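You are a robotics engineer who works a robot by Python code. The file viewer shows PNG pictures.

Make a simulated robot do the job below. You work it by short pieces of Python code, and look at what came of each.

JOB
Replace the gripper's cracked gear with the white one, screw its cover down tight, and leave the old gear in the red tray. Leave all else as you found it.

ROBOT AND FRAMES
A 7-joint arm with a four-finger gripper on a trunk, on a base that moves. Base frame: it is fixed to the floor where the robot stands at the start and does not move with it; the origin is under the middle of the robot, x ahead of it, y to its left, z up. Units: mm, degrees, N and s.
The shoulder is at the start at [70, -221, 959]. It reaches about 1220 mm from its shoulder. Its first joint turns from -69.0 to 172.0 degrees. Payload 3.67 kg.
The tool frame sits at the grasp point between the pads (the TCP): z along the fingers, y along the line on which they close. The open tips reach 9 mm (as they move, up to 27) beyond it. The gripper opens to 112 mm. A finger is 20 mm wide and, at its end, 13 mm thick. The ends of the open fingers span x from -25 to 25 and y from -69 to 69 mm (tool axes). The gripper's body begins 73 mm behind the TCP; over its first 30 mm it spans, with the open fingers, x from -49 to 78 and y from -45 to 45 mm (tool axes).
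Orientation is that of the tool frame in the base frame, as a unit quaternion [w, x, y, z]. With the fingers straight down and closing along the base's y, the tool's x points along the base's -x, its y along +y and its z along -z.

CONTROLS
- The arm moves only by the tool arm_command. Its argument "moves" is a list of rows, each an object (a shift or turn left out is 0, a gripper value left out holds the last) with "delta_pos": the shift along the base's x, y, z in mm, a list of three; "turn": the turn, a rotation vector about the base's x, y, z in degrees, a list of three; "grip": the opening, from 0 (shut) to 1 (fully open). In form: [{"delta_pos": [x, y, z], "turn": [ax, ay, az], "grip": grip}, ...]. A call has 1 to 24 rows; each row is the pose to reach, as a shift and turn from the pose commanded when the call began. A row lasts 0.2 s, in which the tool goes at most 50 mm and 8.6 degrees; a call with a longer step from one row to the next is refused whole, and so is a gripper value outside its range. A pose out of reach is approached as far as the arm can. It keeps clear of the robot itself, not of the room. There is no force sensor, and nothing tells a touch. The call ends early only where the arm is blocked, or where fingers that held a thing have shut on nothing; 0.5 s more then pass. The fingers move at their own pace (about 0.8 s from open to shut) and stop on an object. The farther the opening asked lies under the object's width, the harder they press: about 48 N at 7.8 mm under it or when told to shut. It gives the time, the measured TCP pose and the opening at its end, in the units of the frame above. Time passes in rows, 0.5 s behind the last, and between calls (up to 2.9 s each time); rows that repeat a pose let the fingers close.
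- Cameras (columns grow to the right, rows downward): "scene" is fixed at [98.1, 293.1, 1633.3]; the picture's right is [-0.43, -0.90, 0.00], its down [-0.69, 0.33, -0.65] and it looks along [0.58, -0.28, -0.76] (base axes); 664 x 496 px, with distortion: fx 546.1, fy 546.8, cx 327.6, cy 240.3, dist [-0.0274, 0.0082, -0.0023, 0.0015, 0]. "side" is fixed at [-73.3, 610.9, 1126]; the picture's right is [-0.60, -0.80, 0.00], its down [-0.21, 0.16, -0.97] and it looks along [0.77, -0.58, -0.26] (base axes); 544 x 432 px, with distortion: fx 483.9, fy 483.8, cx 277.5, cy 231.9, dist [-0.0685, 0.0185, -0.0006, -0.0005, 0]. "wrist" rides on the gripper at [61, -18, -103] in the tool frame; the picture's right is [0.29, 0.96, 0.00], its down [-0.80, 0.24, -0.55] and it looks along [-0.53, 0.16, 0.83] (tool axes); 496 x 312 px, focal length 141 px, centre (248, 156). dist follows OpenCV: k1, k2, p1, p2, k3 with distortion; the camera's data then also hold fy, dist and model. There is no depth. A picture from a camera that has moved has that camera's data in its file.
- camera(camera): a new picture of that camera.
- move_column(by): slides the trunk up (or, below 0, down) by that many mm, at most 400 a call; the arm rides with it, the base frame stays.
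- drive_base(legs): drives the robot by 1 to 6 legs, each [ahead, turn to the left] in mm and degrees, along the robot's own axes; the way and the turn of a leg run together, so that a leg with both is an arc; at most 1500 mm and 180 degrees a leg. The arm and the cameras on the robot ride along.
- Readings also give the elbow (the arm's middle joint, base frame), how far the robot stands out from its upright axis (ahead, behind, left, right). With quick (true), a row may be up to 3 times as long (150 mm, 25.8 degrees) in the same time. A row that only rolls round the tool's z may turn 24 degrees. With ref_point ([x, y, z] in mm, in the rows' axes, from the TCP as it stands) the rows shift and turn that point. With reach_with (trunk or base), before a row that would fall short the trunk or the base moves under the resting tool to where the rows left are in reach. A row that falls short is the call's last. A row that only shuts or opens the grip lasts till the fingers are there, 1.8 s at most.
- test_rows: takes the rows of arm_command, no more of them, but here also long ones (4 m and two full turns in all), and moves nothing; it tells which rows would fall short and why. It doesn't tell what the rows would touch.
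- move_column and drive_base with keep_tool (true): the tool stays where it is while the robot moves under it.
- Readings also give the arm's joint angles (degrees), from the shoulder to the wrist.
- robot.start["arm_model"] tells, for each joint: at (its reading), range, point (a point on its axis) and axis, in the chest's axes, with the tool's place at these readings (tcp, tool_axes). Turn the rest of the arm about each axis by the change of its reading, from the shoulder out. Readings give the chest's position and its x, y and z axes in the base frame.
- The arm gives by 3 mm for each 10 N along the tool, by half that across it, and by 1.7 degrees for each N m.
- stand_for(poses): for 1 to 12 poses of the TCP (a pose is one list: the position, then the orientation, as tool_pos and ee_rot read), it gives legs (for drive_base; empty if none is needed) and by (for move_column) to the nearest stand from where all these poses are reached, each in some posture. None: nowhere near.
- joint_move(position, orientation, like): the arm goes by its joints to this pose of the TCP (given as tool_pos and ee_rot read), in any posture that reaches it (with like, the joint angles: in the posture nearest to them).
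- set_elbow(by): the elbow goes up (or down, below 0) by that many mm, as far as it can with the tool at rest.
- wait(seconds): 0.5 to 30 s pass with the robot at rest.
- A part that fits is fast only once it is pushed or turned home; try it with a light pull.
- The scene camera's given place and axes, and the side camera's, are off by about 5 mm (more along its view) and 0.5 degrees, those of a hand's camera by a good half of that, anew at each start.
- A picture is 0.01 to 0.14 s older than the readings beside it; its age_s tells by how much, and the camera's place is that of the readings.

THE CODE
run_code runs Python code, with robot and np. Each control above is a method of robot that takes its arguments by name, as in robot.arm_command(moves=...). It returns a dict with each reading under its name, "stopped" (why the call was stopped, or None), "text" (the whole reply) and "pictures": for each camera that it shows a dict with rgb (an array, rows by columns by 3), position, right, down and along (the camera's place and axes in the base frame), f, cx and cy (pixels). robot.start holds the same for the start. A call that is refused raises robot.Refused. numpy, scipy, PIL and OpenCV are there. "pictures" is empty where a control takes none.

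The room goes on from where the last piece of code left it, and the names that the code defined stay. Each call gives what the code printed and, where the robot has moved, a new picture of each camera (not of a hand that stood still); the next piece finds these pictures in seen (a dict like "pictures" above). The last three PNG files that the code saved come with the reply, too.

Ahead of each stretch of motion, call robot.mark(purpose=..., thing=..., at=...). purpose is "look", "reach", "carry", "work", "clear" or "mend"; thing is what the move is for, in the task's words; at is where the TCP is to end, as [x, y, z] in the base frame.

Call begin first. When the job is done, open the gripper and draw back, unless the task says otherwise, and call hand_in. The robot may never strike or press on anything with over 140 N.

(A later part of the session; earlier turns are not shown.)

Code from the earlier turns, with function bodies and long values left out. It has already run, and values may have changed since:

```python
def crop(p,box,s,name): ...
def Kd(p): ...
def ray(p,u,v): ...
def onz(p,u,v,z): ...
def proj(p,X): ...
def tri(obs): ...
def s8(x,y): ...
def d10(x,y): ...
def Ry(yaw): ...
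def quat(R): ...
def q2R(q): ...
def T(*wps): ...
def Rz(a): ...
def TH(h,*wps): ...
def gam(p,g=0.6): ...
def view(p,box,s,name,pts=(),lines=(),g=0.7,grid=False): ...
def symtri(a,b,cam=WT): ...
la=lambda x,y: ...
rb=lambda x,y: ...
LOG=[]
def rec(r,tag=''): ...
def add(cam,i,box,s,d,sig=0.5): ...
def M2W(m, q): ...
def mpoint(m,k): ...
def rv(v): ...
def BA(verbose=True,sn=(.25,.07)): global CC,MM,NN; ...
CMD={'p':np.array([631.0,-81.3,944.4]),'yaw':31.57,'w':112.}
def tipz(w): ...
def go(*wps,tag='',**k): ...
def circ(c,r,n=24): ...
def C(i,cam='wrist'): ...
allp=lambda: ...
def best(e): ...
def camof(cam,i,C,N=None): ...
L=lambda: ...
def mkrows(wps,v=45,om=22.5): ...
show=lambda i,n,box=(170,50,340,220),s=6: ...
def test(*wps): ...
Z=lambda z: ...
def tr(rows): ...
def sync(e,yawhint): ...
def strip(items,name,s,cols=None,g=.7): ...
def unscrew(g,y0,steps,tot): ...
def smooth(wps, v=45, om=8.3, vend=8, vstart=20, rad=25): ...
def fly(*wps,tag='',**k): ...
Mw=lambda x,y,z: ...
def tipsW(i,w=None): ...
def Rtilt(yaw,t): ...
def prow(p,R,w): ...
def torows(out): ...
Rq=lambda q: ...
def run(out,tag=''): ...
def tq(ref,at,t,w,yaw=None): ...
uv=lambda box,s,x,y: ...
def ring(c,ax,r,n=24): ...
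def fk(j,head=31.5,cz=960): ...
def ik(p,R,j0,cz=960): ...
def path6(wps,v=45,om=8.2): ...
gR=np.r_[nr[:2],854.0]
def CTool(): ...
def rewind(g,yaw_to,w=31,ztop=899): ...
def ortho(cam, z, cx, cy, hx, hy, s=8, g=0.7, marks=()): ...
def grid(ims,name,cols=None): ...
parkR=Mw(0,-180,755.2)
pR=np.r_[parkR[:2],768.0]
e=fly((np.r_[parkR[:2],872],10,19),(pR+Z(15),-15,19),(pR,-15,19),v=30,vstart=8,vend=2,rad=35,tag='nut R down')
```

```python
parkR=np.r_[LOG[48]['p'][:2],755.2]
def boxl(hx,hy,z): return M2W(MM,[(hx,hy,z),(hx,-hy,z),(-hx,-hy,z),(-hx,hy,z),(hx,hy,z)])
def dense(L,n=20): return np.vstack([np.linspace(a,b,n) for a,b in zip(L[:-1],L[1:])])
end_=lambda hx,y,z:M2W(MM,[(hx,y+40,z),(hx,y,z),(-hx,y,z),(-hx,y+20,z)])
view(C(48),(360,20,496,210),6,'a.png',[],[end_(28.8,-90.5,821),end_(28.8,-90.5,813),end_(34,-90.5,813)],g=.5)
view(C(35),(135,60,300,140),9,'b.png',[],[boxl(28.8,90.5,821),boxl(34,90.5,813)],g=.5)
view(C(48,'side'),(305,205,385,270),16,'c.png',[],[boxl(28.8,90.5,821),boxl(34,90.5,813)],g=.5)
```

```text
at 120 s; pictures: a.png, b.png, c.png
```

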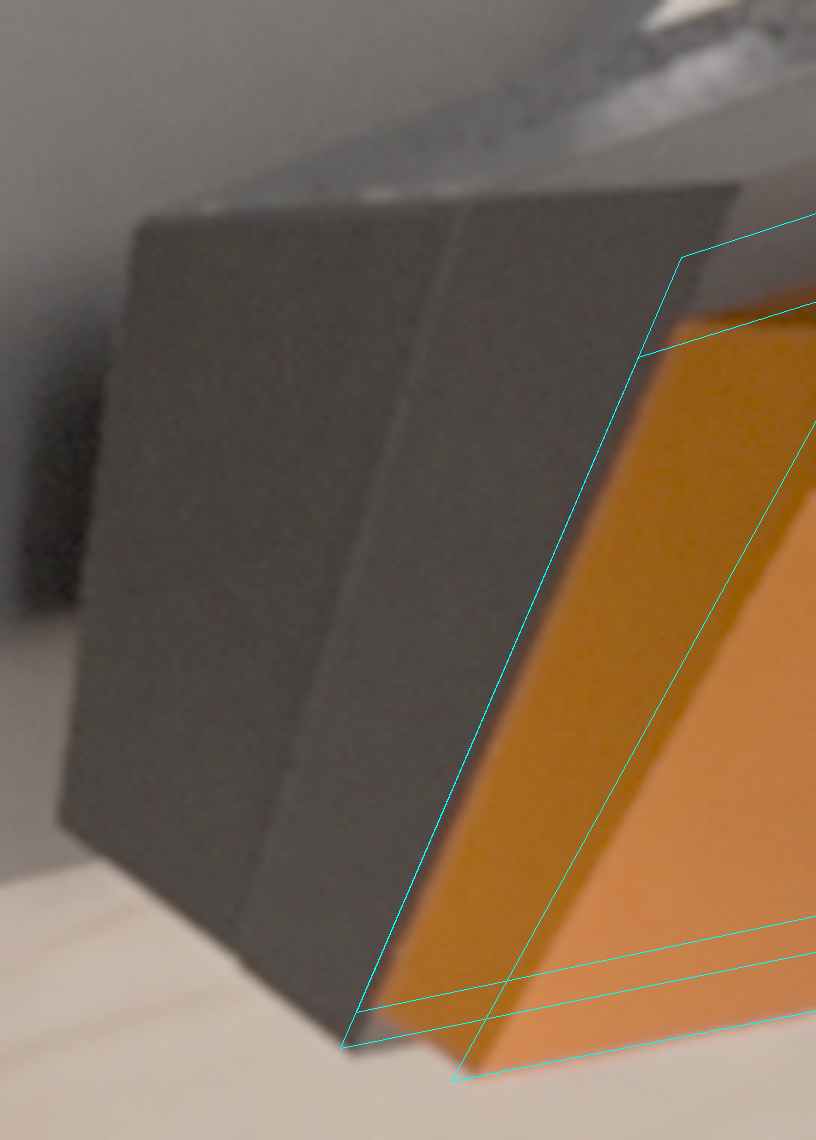

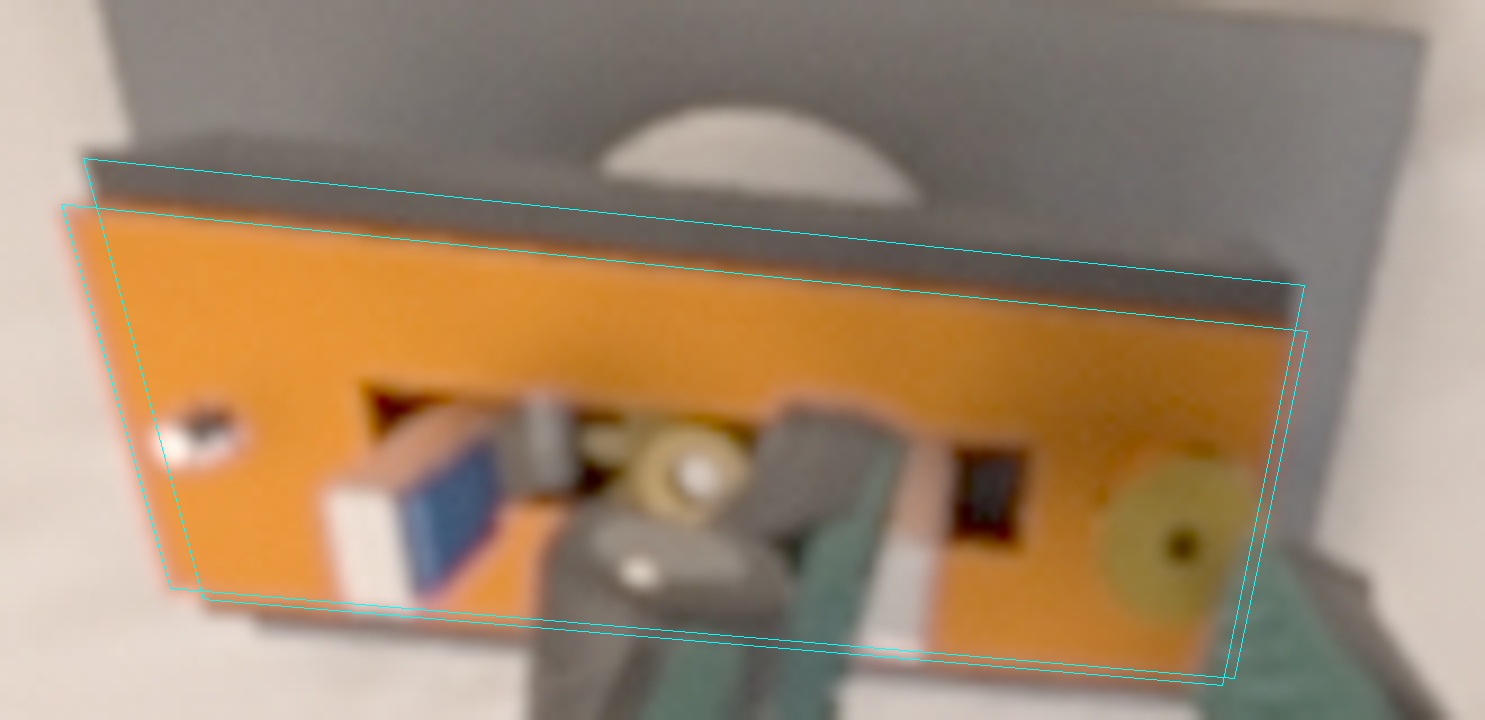

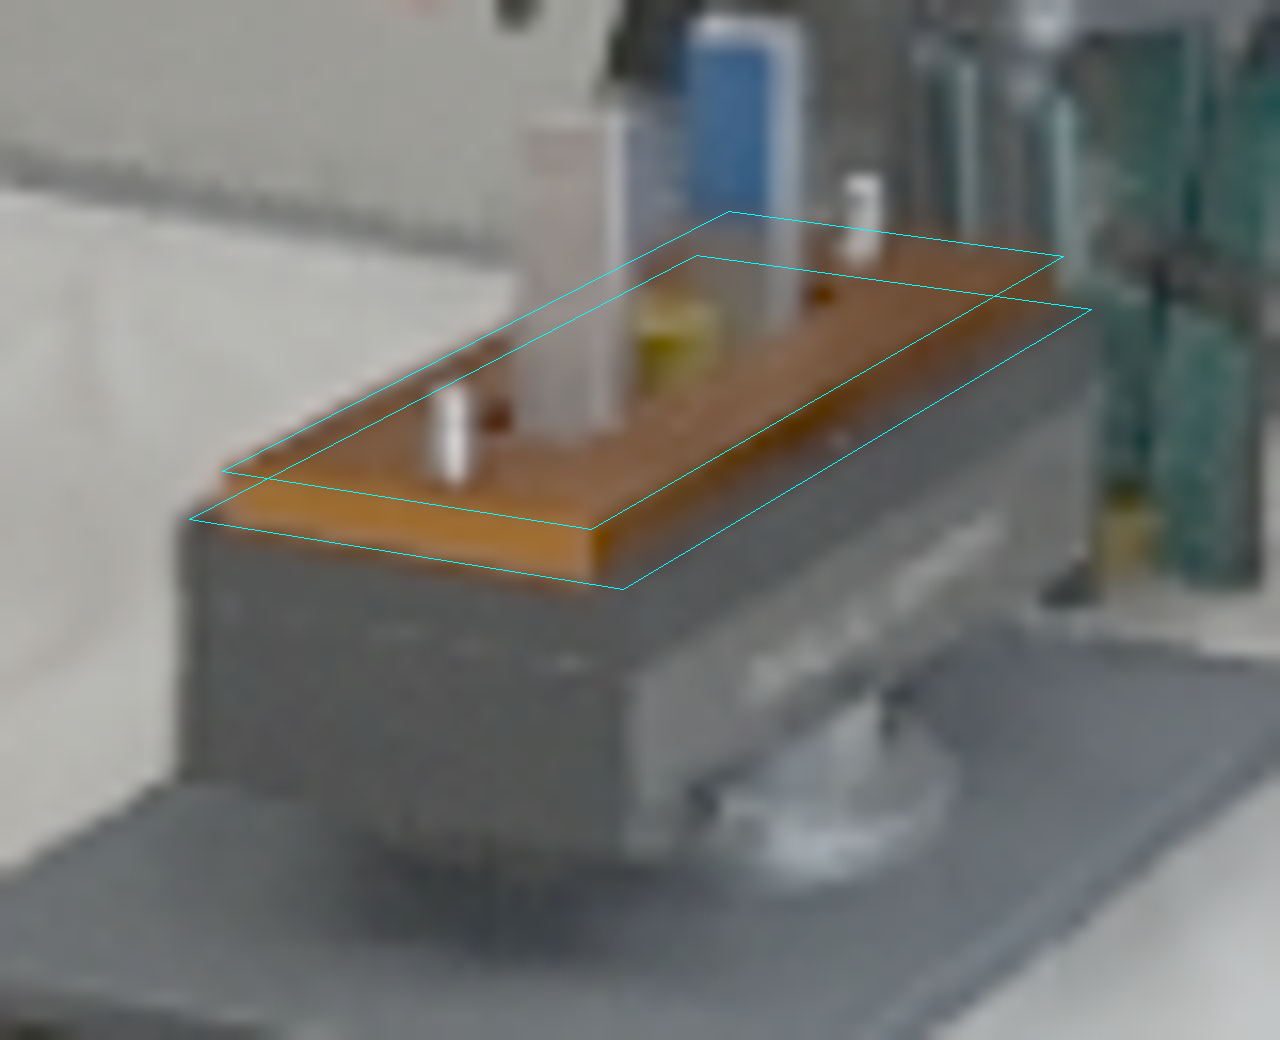

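```python
YC=MM['th']-90
gC=Mw(0,0,839.0)
robot.mark(purpose='clear',thing="the cover's right nut",at=[float(a) for a in pR+Z(100)])
go((CMD['p'].copy(),-15,38),tag='release nut R')
robot.mark(purpose='reach',thing="the gripper's cover",at=[float(a) for a in gC])
e=fly((pR+Z(140),-28,50),(gC+Z(72),YC,68),(gC+Z(3),YC,68),vstart=12,vend=3,rad=30,tag='around cover')
view(C(-1),(170,0,340,220),5,'a.png',allp(),[boxl(28.8,90.5,821)])
grid([ortho(C(-1),821.2,0,0,45,100,7,marks=[(a,b) for a in (-28.8,0,28.8) for b in (-90.5,-75.2,0,75.2,90.5)])],'b.png')
```

```text
49 release nut R t 121.1 cmd [ 797.49 -370.96  768.    -15.     38.  ] | dp [-0.56 -2.12  1.33] (read [-0.79 -2.34  1.5 ] ) dr [0.05 0.21 0.1 ] w 37.8 j [141.8, 105.0, 52.7, 106.8, 82.0, 106.3, -128.7]
50 around cover t 124.0 cmd [ 731.64 -203.44  842.    -68.54   68.  ] | dp [-0.74 -0.9   0.84] (read [-0.14 -0.86  0.9 ] ) dr [-0.03  0.09  0.  ] w 68.0 j [133.9, 93.0, 59.6, 119.7, 95.0, 102.8, -52.0]
at 124 s; pictures: scene, wrist, side, a.png, b.png
```

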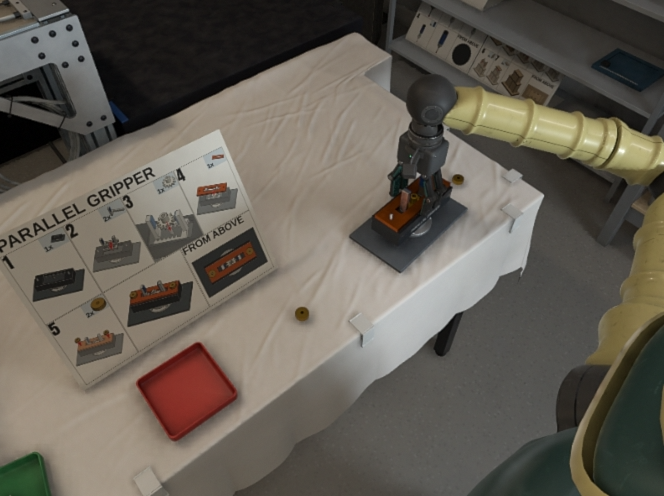

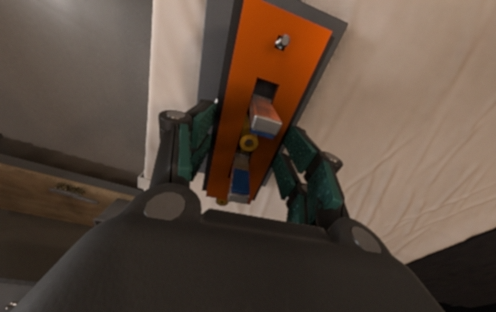

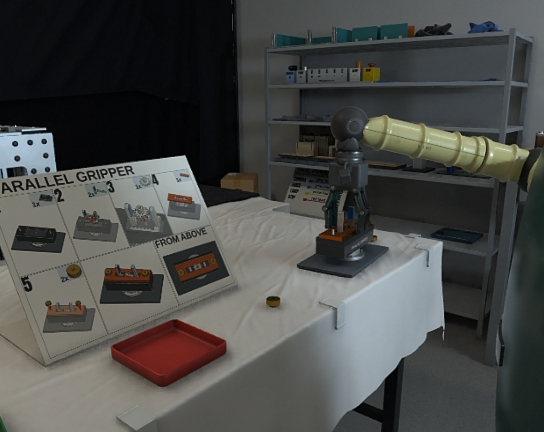

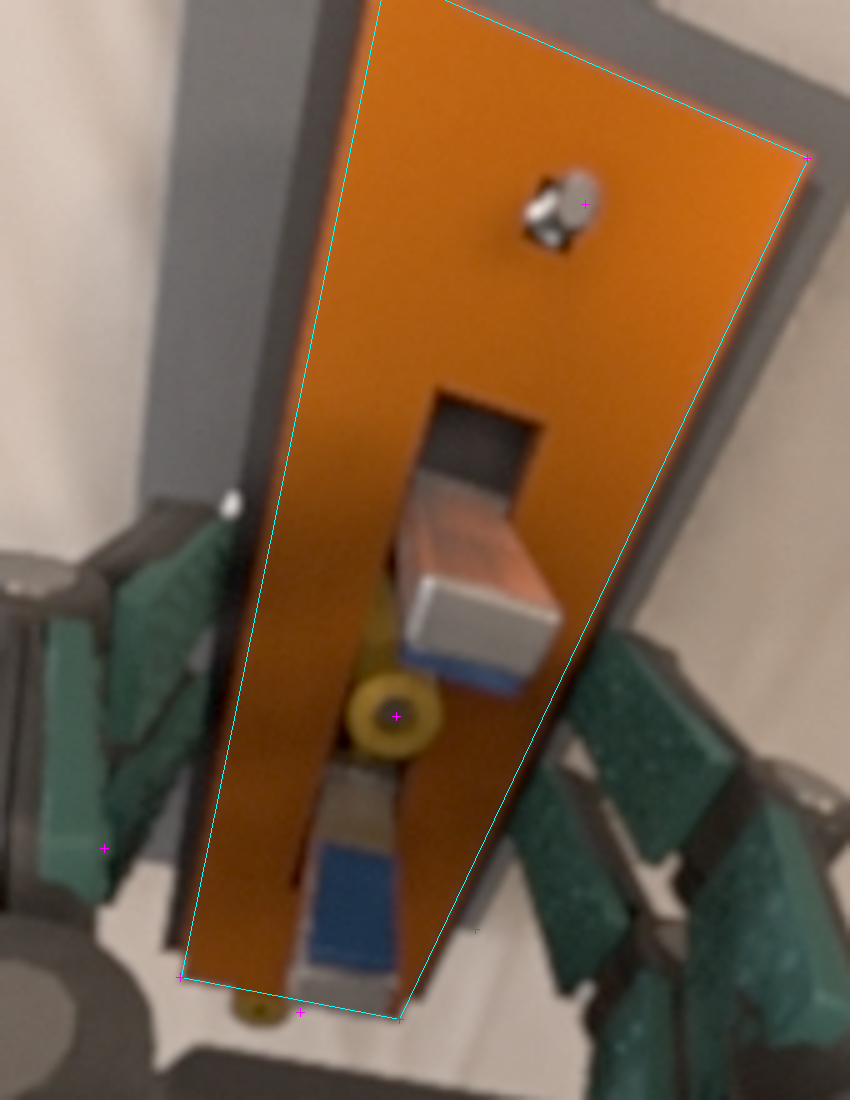

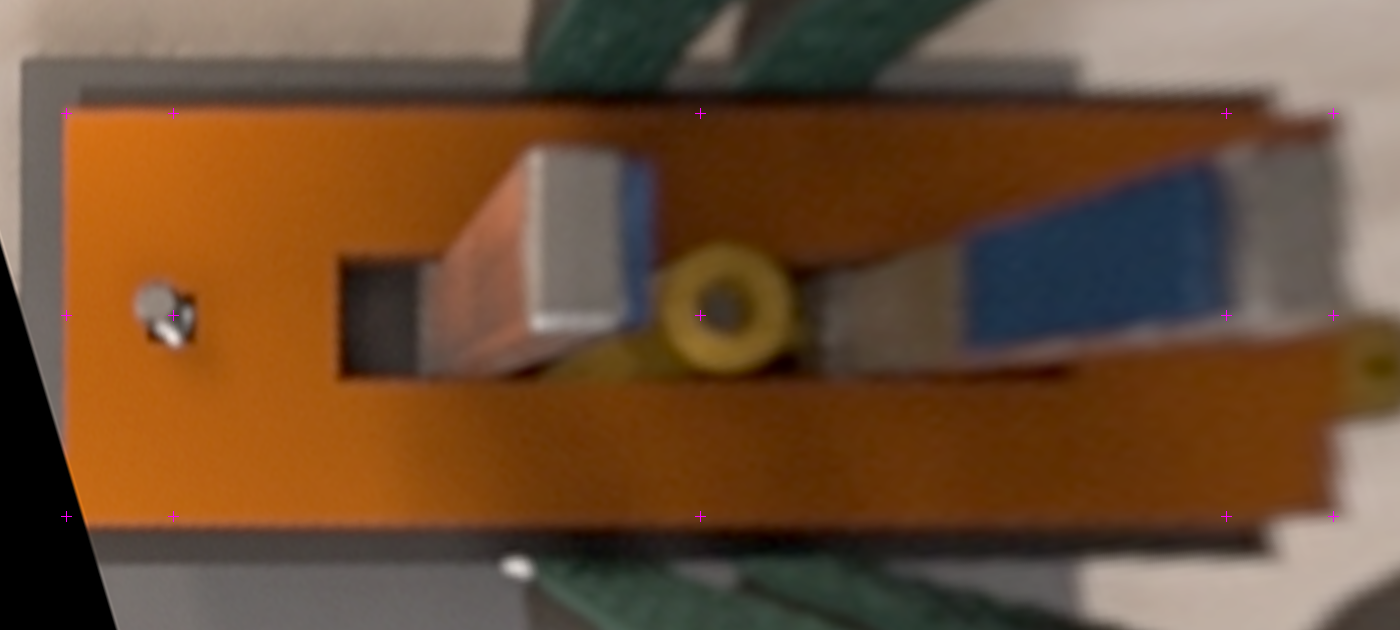

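```python
CMD['p']=CMD['p']+[-.5,-.6,.7]
e=go((gC,YC,66),(gC,YC,54),tag='grip cover')
robot.mark(purpose='carry',thing="the gripper's cover",at=[float(a) for a in Mw(140,0,765)])
e=go((gC+Z(12),YC,54,3),tag='cover up 12')
cm=[(a,b) for a in (-28.8,0,28.8) for b in (-90.5,-75.2,0,75.2,90.5)]
grid([ortho(C(-2),821.2,0,0,45,100,6,marks=cm),ortho(C(-1),821.2+LOG[-1]['p'][2]-LOG[-2]['p'][2],0,0,45,100,6,marks=cm)],'a.png',1)
strip([(LOG[i]['side'],(305,195,385,265)) for i in (-2,-1)],'b.png',9)
```

```text
51 grip cover t 124.8 cmd [ 731.64 -203.44  839.    -68.54   54.  ] | dp [ 1.2  -0.17  0.9 ] (read [ 1.96 -0.26  0.7 ] ) dr [ 0.    0.14 -0.02] w 57.9 j [133.8, 92.8, 59.4, 119.6, 94.9, 102.5, -52.1]
52 cover up 12 t 126.8 cmd [ 731.64 -203.44  851.    -68.54   54.  ] | dp [-0.52  0.48  0.22] (read [-0.74  0.64  0.4 ] ) dr [ 0.01  0.22 -0.03] w 57.9 j [134.4, 92.6, 60.0, 119.5, 95.7, 103.5, -51.8]
at 127 s; pictures: scene, wrist, side, a.png, b.png
```

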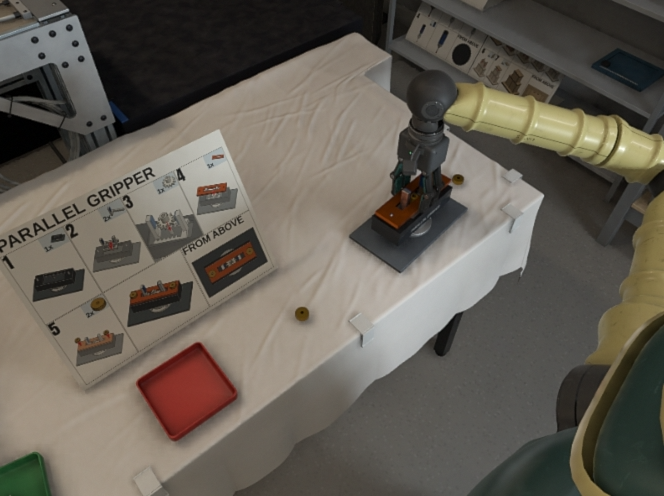

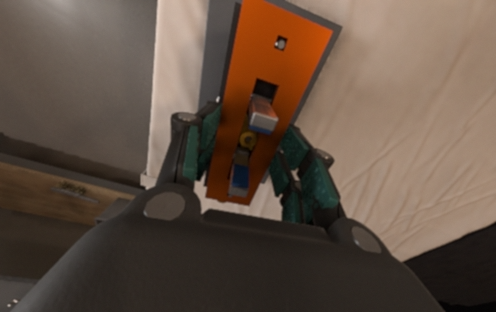

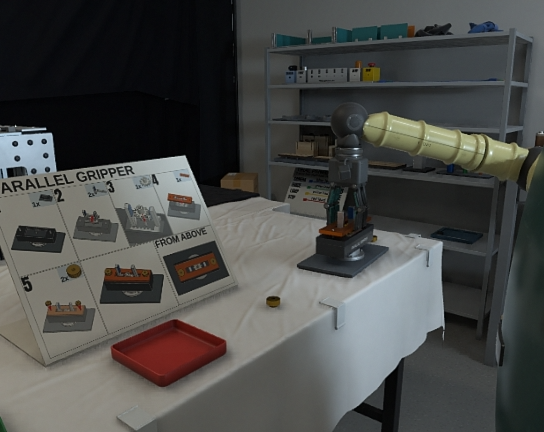

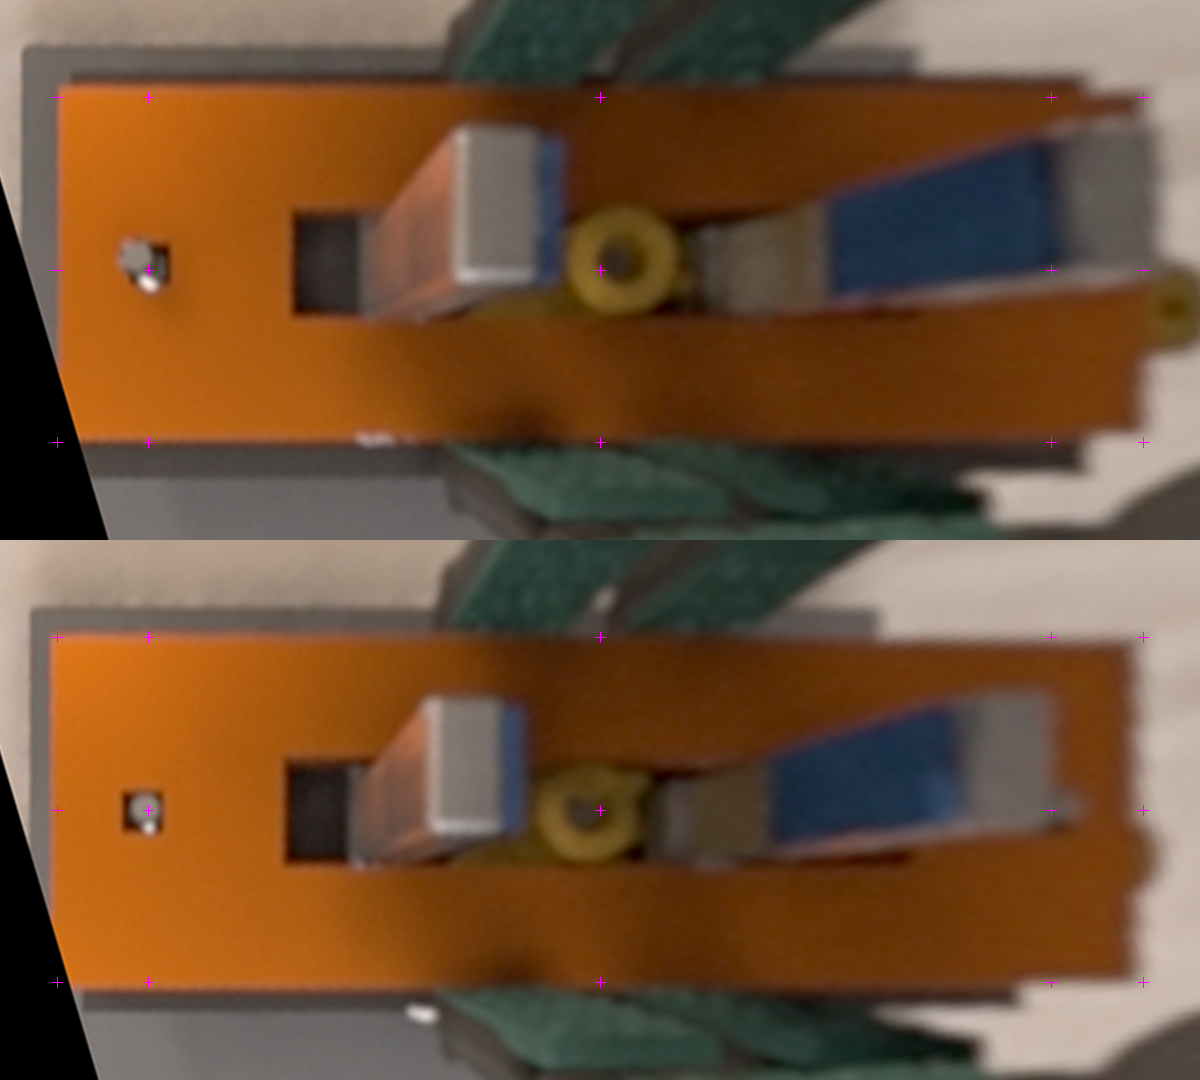

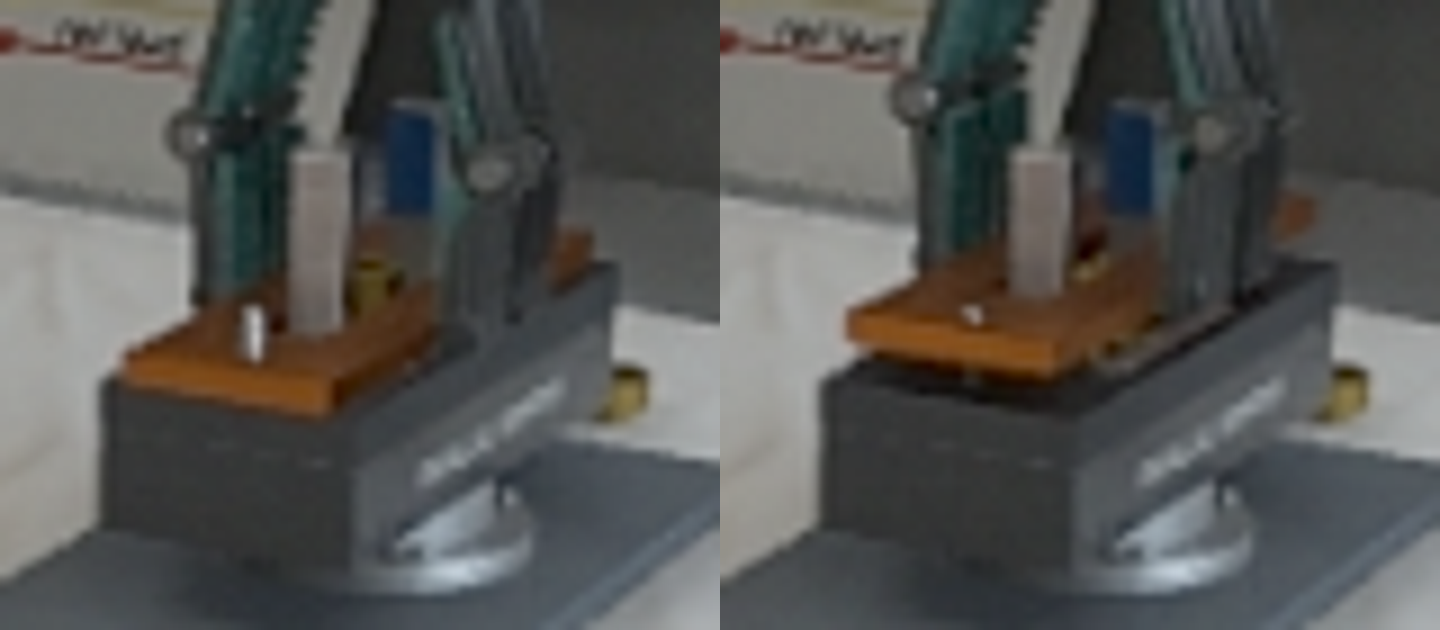

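```python
e=go((gC+Z(60),YC,54,7),tag='cover clear')
grid([ortho(C(-1),821.2+LOG[-1]['p'][2]-LOG[51]['p'][2],0,0,45,100,6,marks=cm)],'a.png',1)
strip([(LOG[i]['side'],(305,185,385,265)) for i in (-2,-1)],'b.png',9)
```

```text
53 cover clear t 128.7 cmd [ 731.64 -203.44  899.    -68.54   54.  ] | dp [ 0.77 -0.39 -0.76] (read [ 1.46 -0.46 -0.3 ] ) dr [ 0.03  0.13 -0.  ] w 57.9 j [137.1, 90.9, 62.3, 117.9, 98.9, 107.4, -51.3]
at 129 s; pictures: scene, wrist, side, a.png, b.png
```

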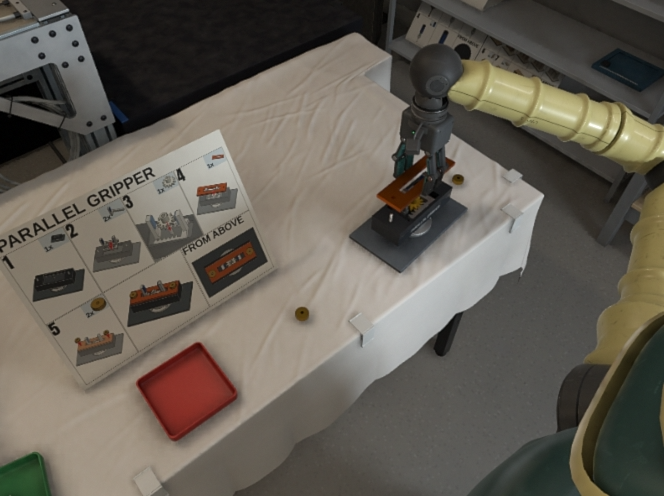

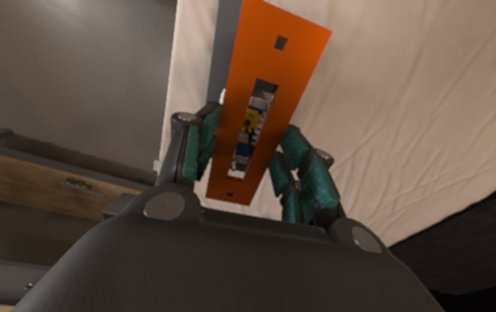

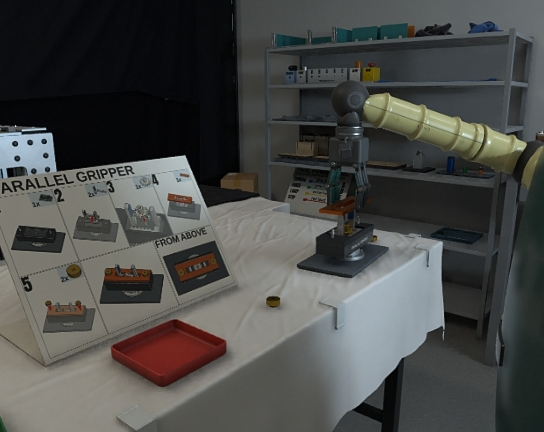

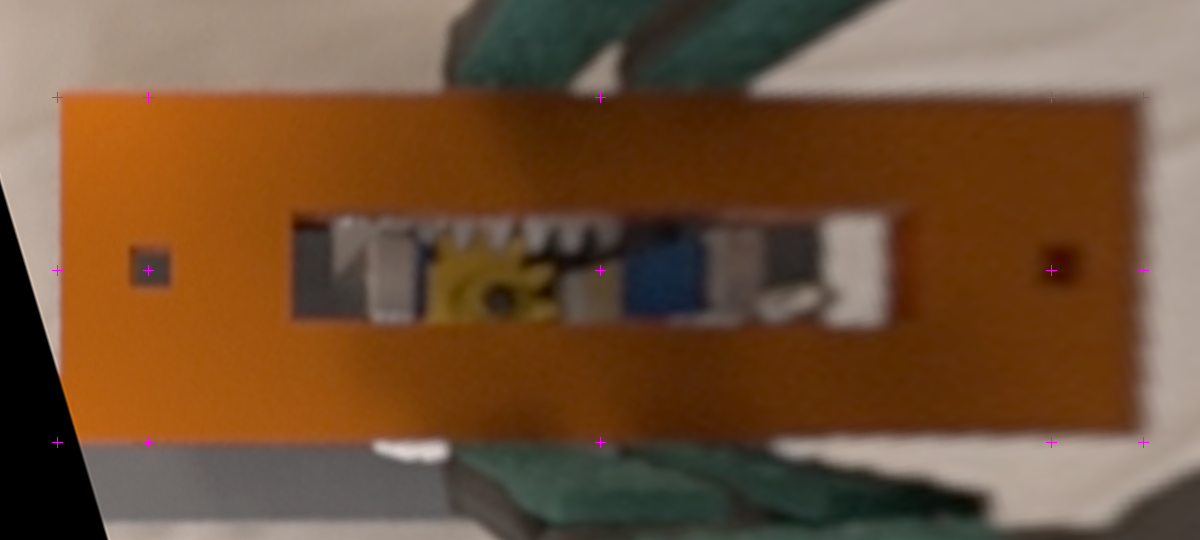

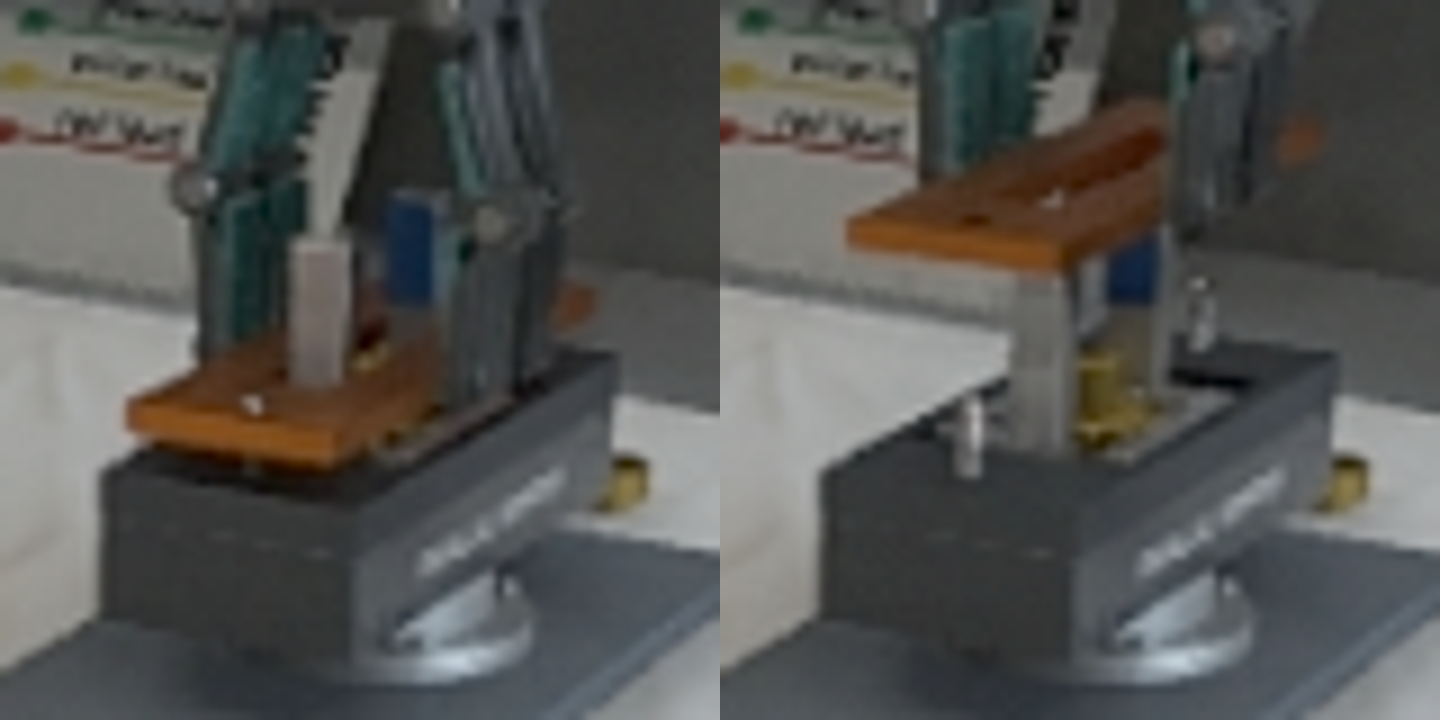

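```python
pC=Mw(142,0,739.6+(839.9-813.3)+0.2)
e=fly((gC+Z(78),YC,54),(np.r_[pC[:2],910],YC,54),(pC,YC,54),v=36,vstart=8,vend=2,rad=35,tag='cover down')
print(e['text'])
grid([ortho(C(-1),747.6,142,0,45,100,6,marks=[(a+142,b) for a,b in cm])],'a.png',1)
strip([(LOG[-1]['scene'],(365,160,465,250))],'b.png',12)
```

```text
54 cover down t 130.9 cmd [ 863.79 -151.49  766.4   -68.54   54.  ] | dp [ 0.54  0.65 -1.01] (read [ 0.71  0.49 -1.5 ] ) dr [-0.1   0.    0.02] w 57.9 j [122.0, 77.8, 55.3, 101.7, 95.6, 85.5, -58.3]
clock: 130.9
tool_pos: [864.5, -151.0, 764.9]
ee_rot: [0.0, 0.563, 0.826, -0.001]
grip_width: 57.9
joint angles: [122.0, 77.8, 55.3, 101.7, 95.6, 85.5, -58.3]
elbow: [551.6, -510.5, 1023.0]
joints allow a turn about the tool's z of: [230.0, -110.0]
trunk travel left (down, up): [-413.0, 427.0]
robot x, y, heading: [-0.4, 1.2, 31.5]
stands out: [711.0, 280.0, 300.0, 806.0]
chest position: [-0.2, 0.4, 965.8]
chest axes: [[0.8522, 0.5233, -0.0003], [-0.5233, 0.8522, 0.0009], [0.0007, -0.0006, 1.0]]
at 131 s; pictures: scene, wrist, side, a.png, b.png
```

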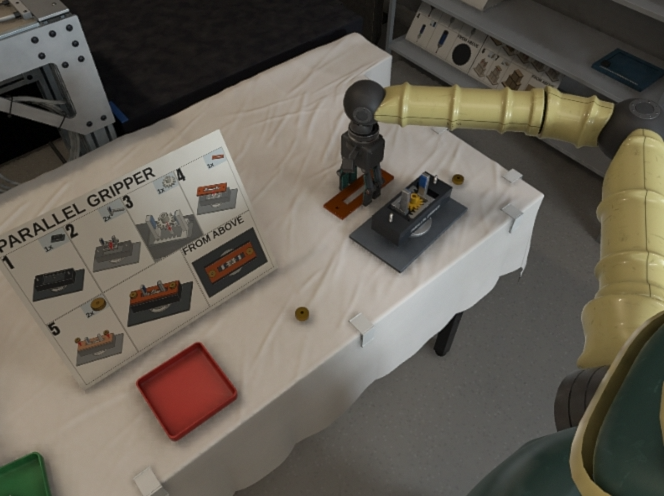

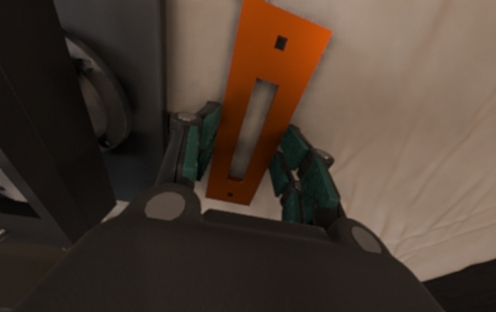

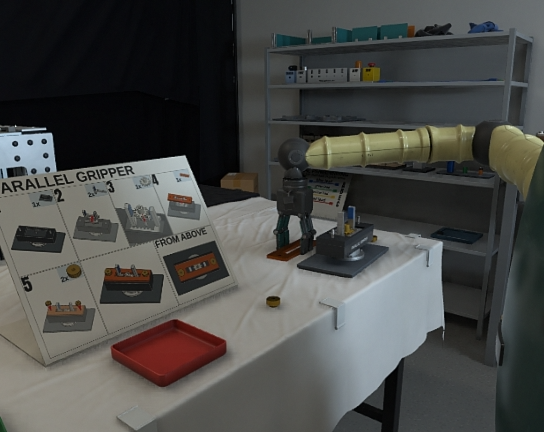

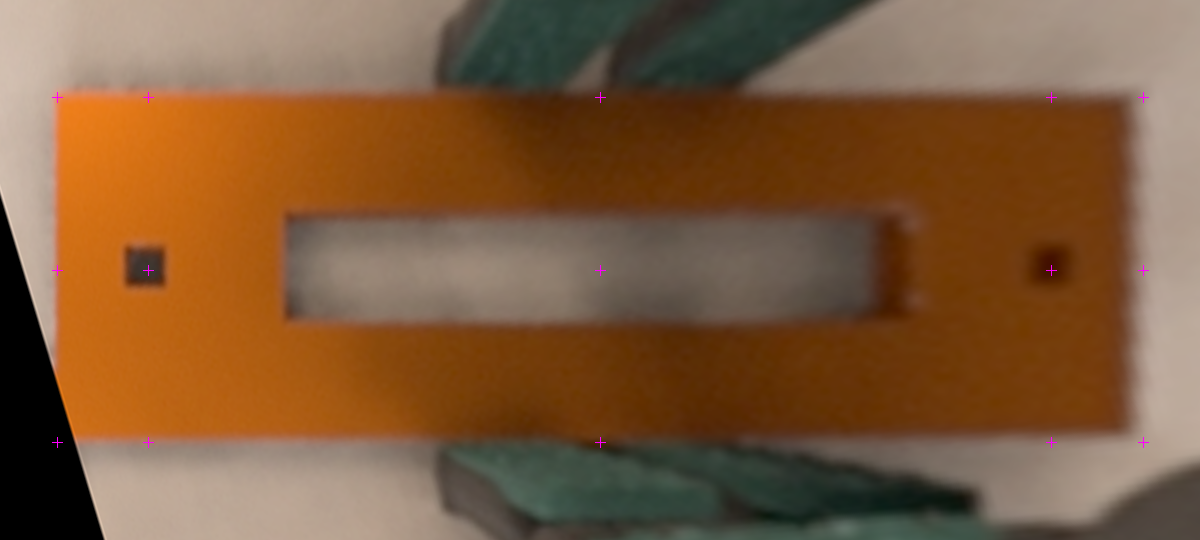

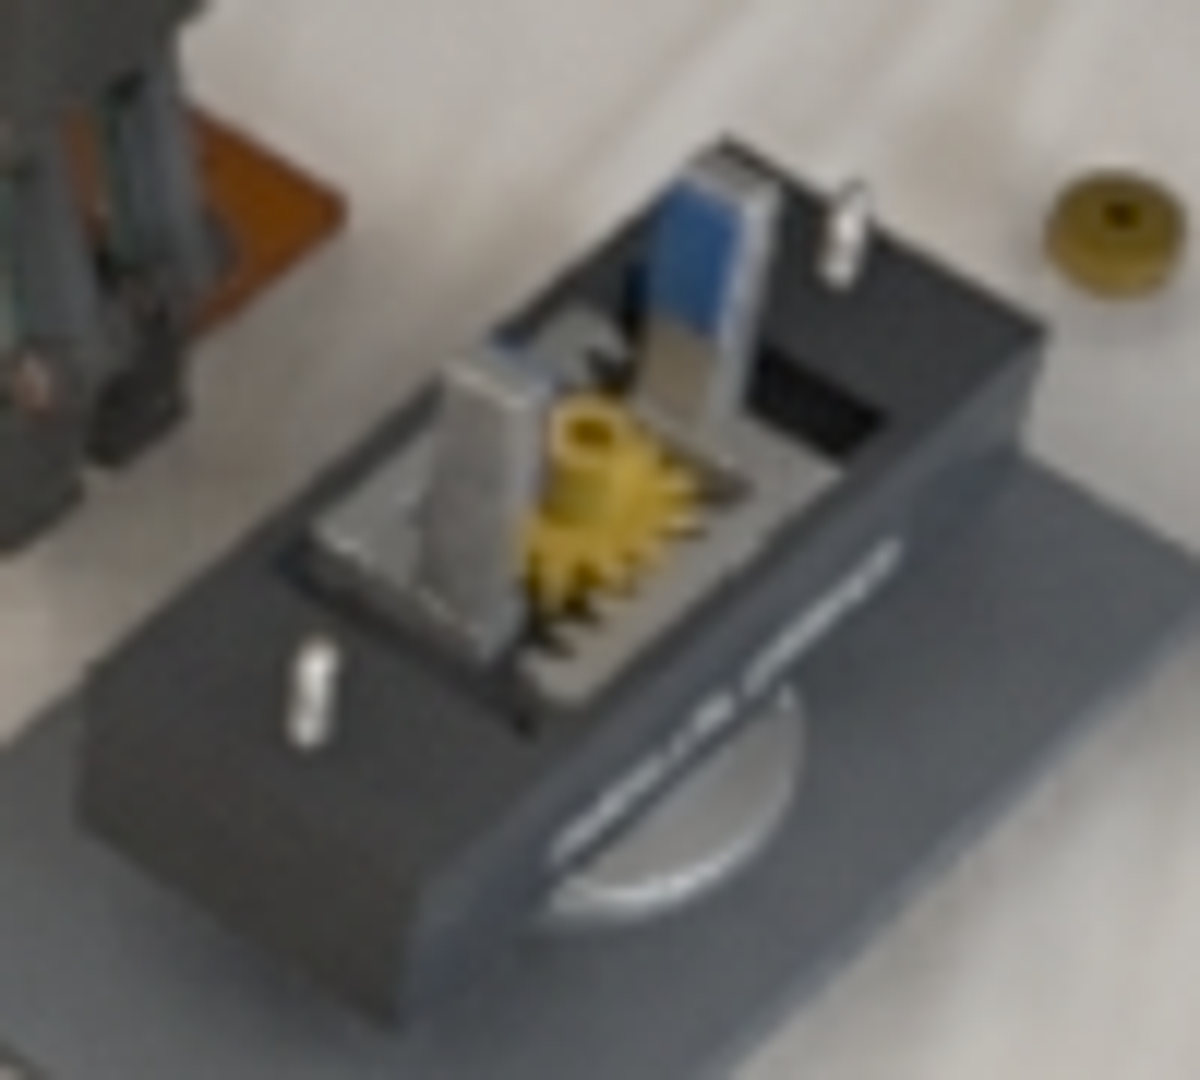

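```python
robot.mark(purpose='clear',thing="the gripper's cover",at=[float(a) for a in pC+Z(100)])
go((CMD['p'].copy(),YC,70),tag='release cover')
robot.mark(purpose='reach',thing="the cracked gear",at=[float(a) for a in Mw(0,0,842)])
e=fly((pC+Z(70),YC,70),(Mw(135,-5,908),YC,50),(Mw(42,-20,906),YC,30),vstart=12,vend=5,rad=35,tag='over housing')
mk=[(a,b) for a in (-35.5,0,35.5) for b in (-90.3,-75.2,0,75.2,90.3)]
grid([ortho(C(-1),813.2,0,0,45,100,7,marks=mk)],'a.png',1)
view(C(-1),(120,0,300,200),6,'b.png')
```

```text
55 release cover t 131.6 cmd [ 863.79 -151.49  766.4   -68.54   70.  ] | dp [ 0.45 -0.02 -1.84] (read [ 0.61 -0.01 -2.  ] ) dr [0.03 0.07 0.07] w 69.6 j [122.0, 77.8, 55.3, 101.7, 95.6, 85.4, -58.3]
56 over housing t 133.7 cmd [ 778.04 -206.69  906.    -68.54   30.  ] | dp [ 1.03 -1.88  0.32] (read [ 1.56 -2.31  1.5 ] ) dr [ 0.13 -0.08  0.05] w 31.8 j [136.9, 87.6, 60.8, 111.1, 98.2, 105.7, -55.8]
at 134 s; pictures: scene, wrist, side, a.png, b.png
```

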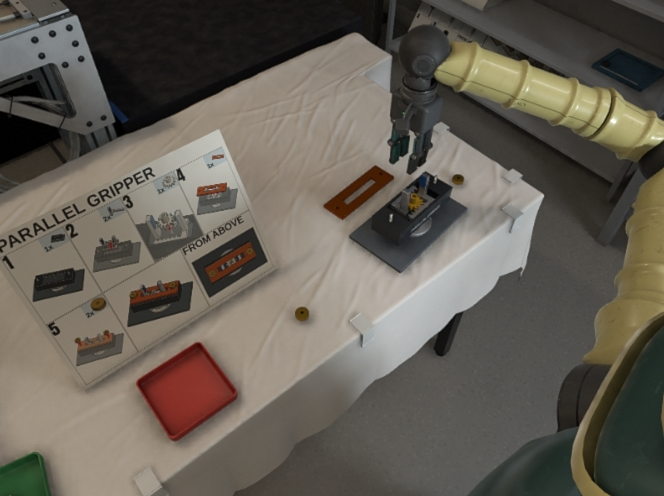

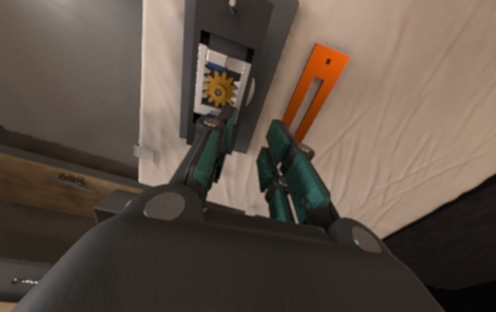

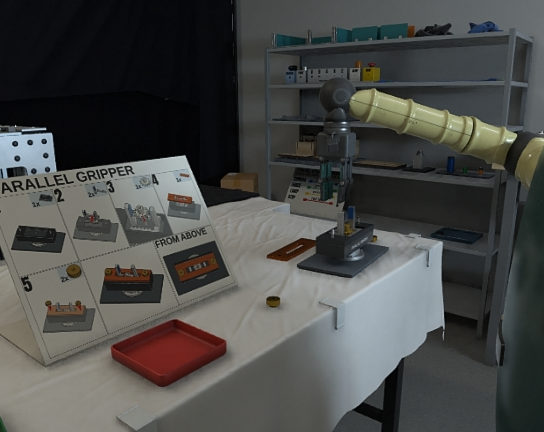

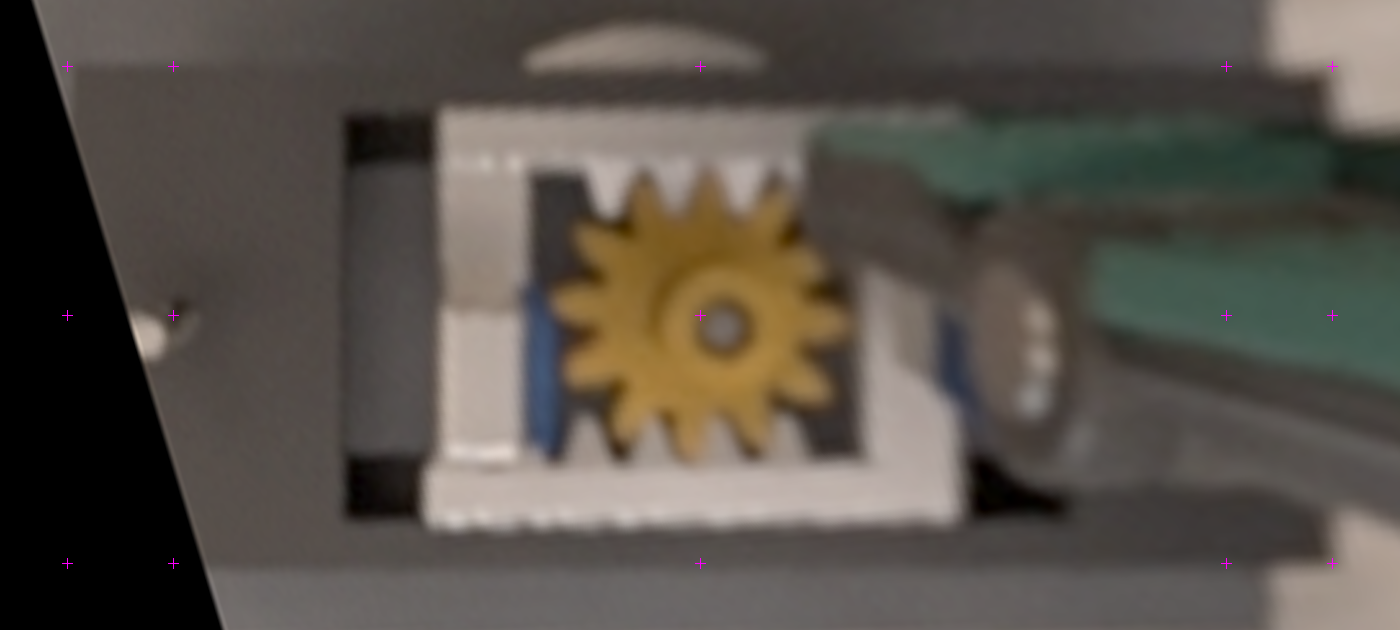

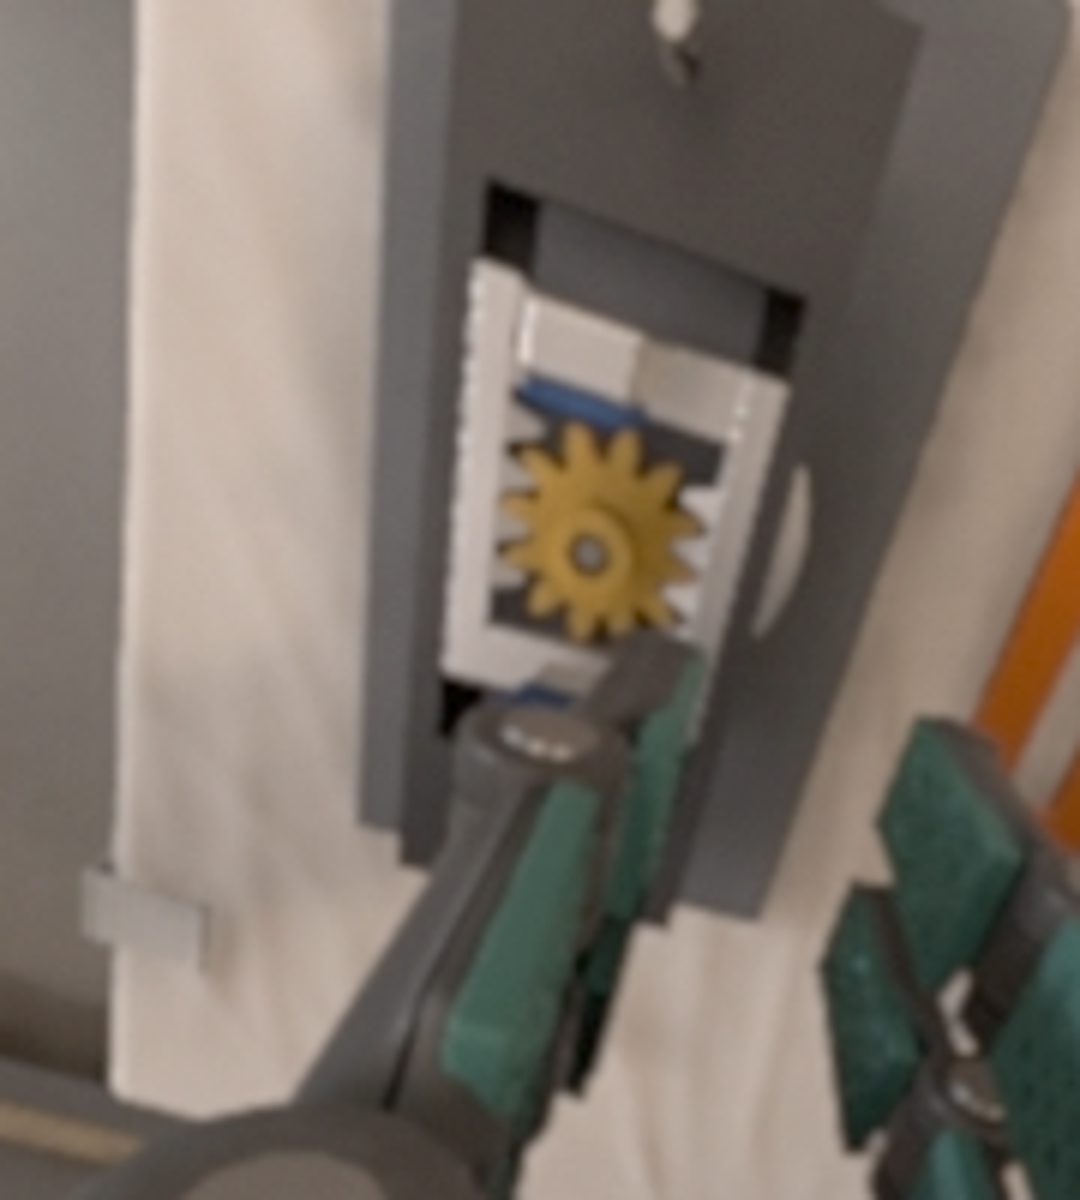

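```python
mk=[(a,b) for a in (-8,8) for b in (-38,-30,-25,25,30,38)]
grid([ortho(C(i),866.5,0,0,14,45,15,marks=mk) for i in (9,50,52,56)],'a.png',1)
strip([(LOG[i]['scene'],(392,165,442,215)) for i in (0,35,48,56)],'b.png',14,2)
```

```text
at 134 s; pictures: a.png, b.png
```

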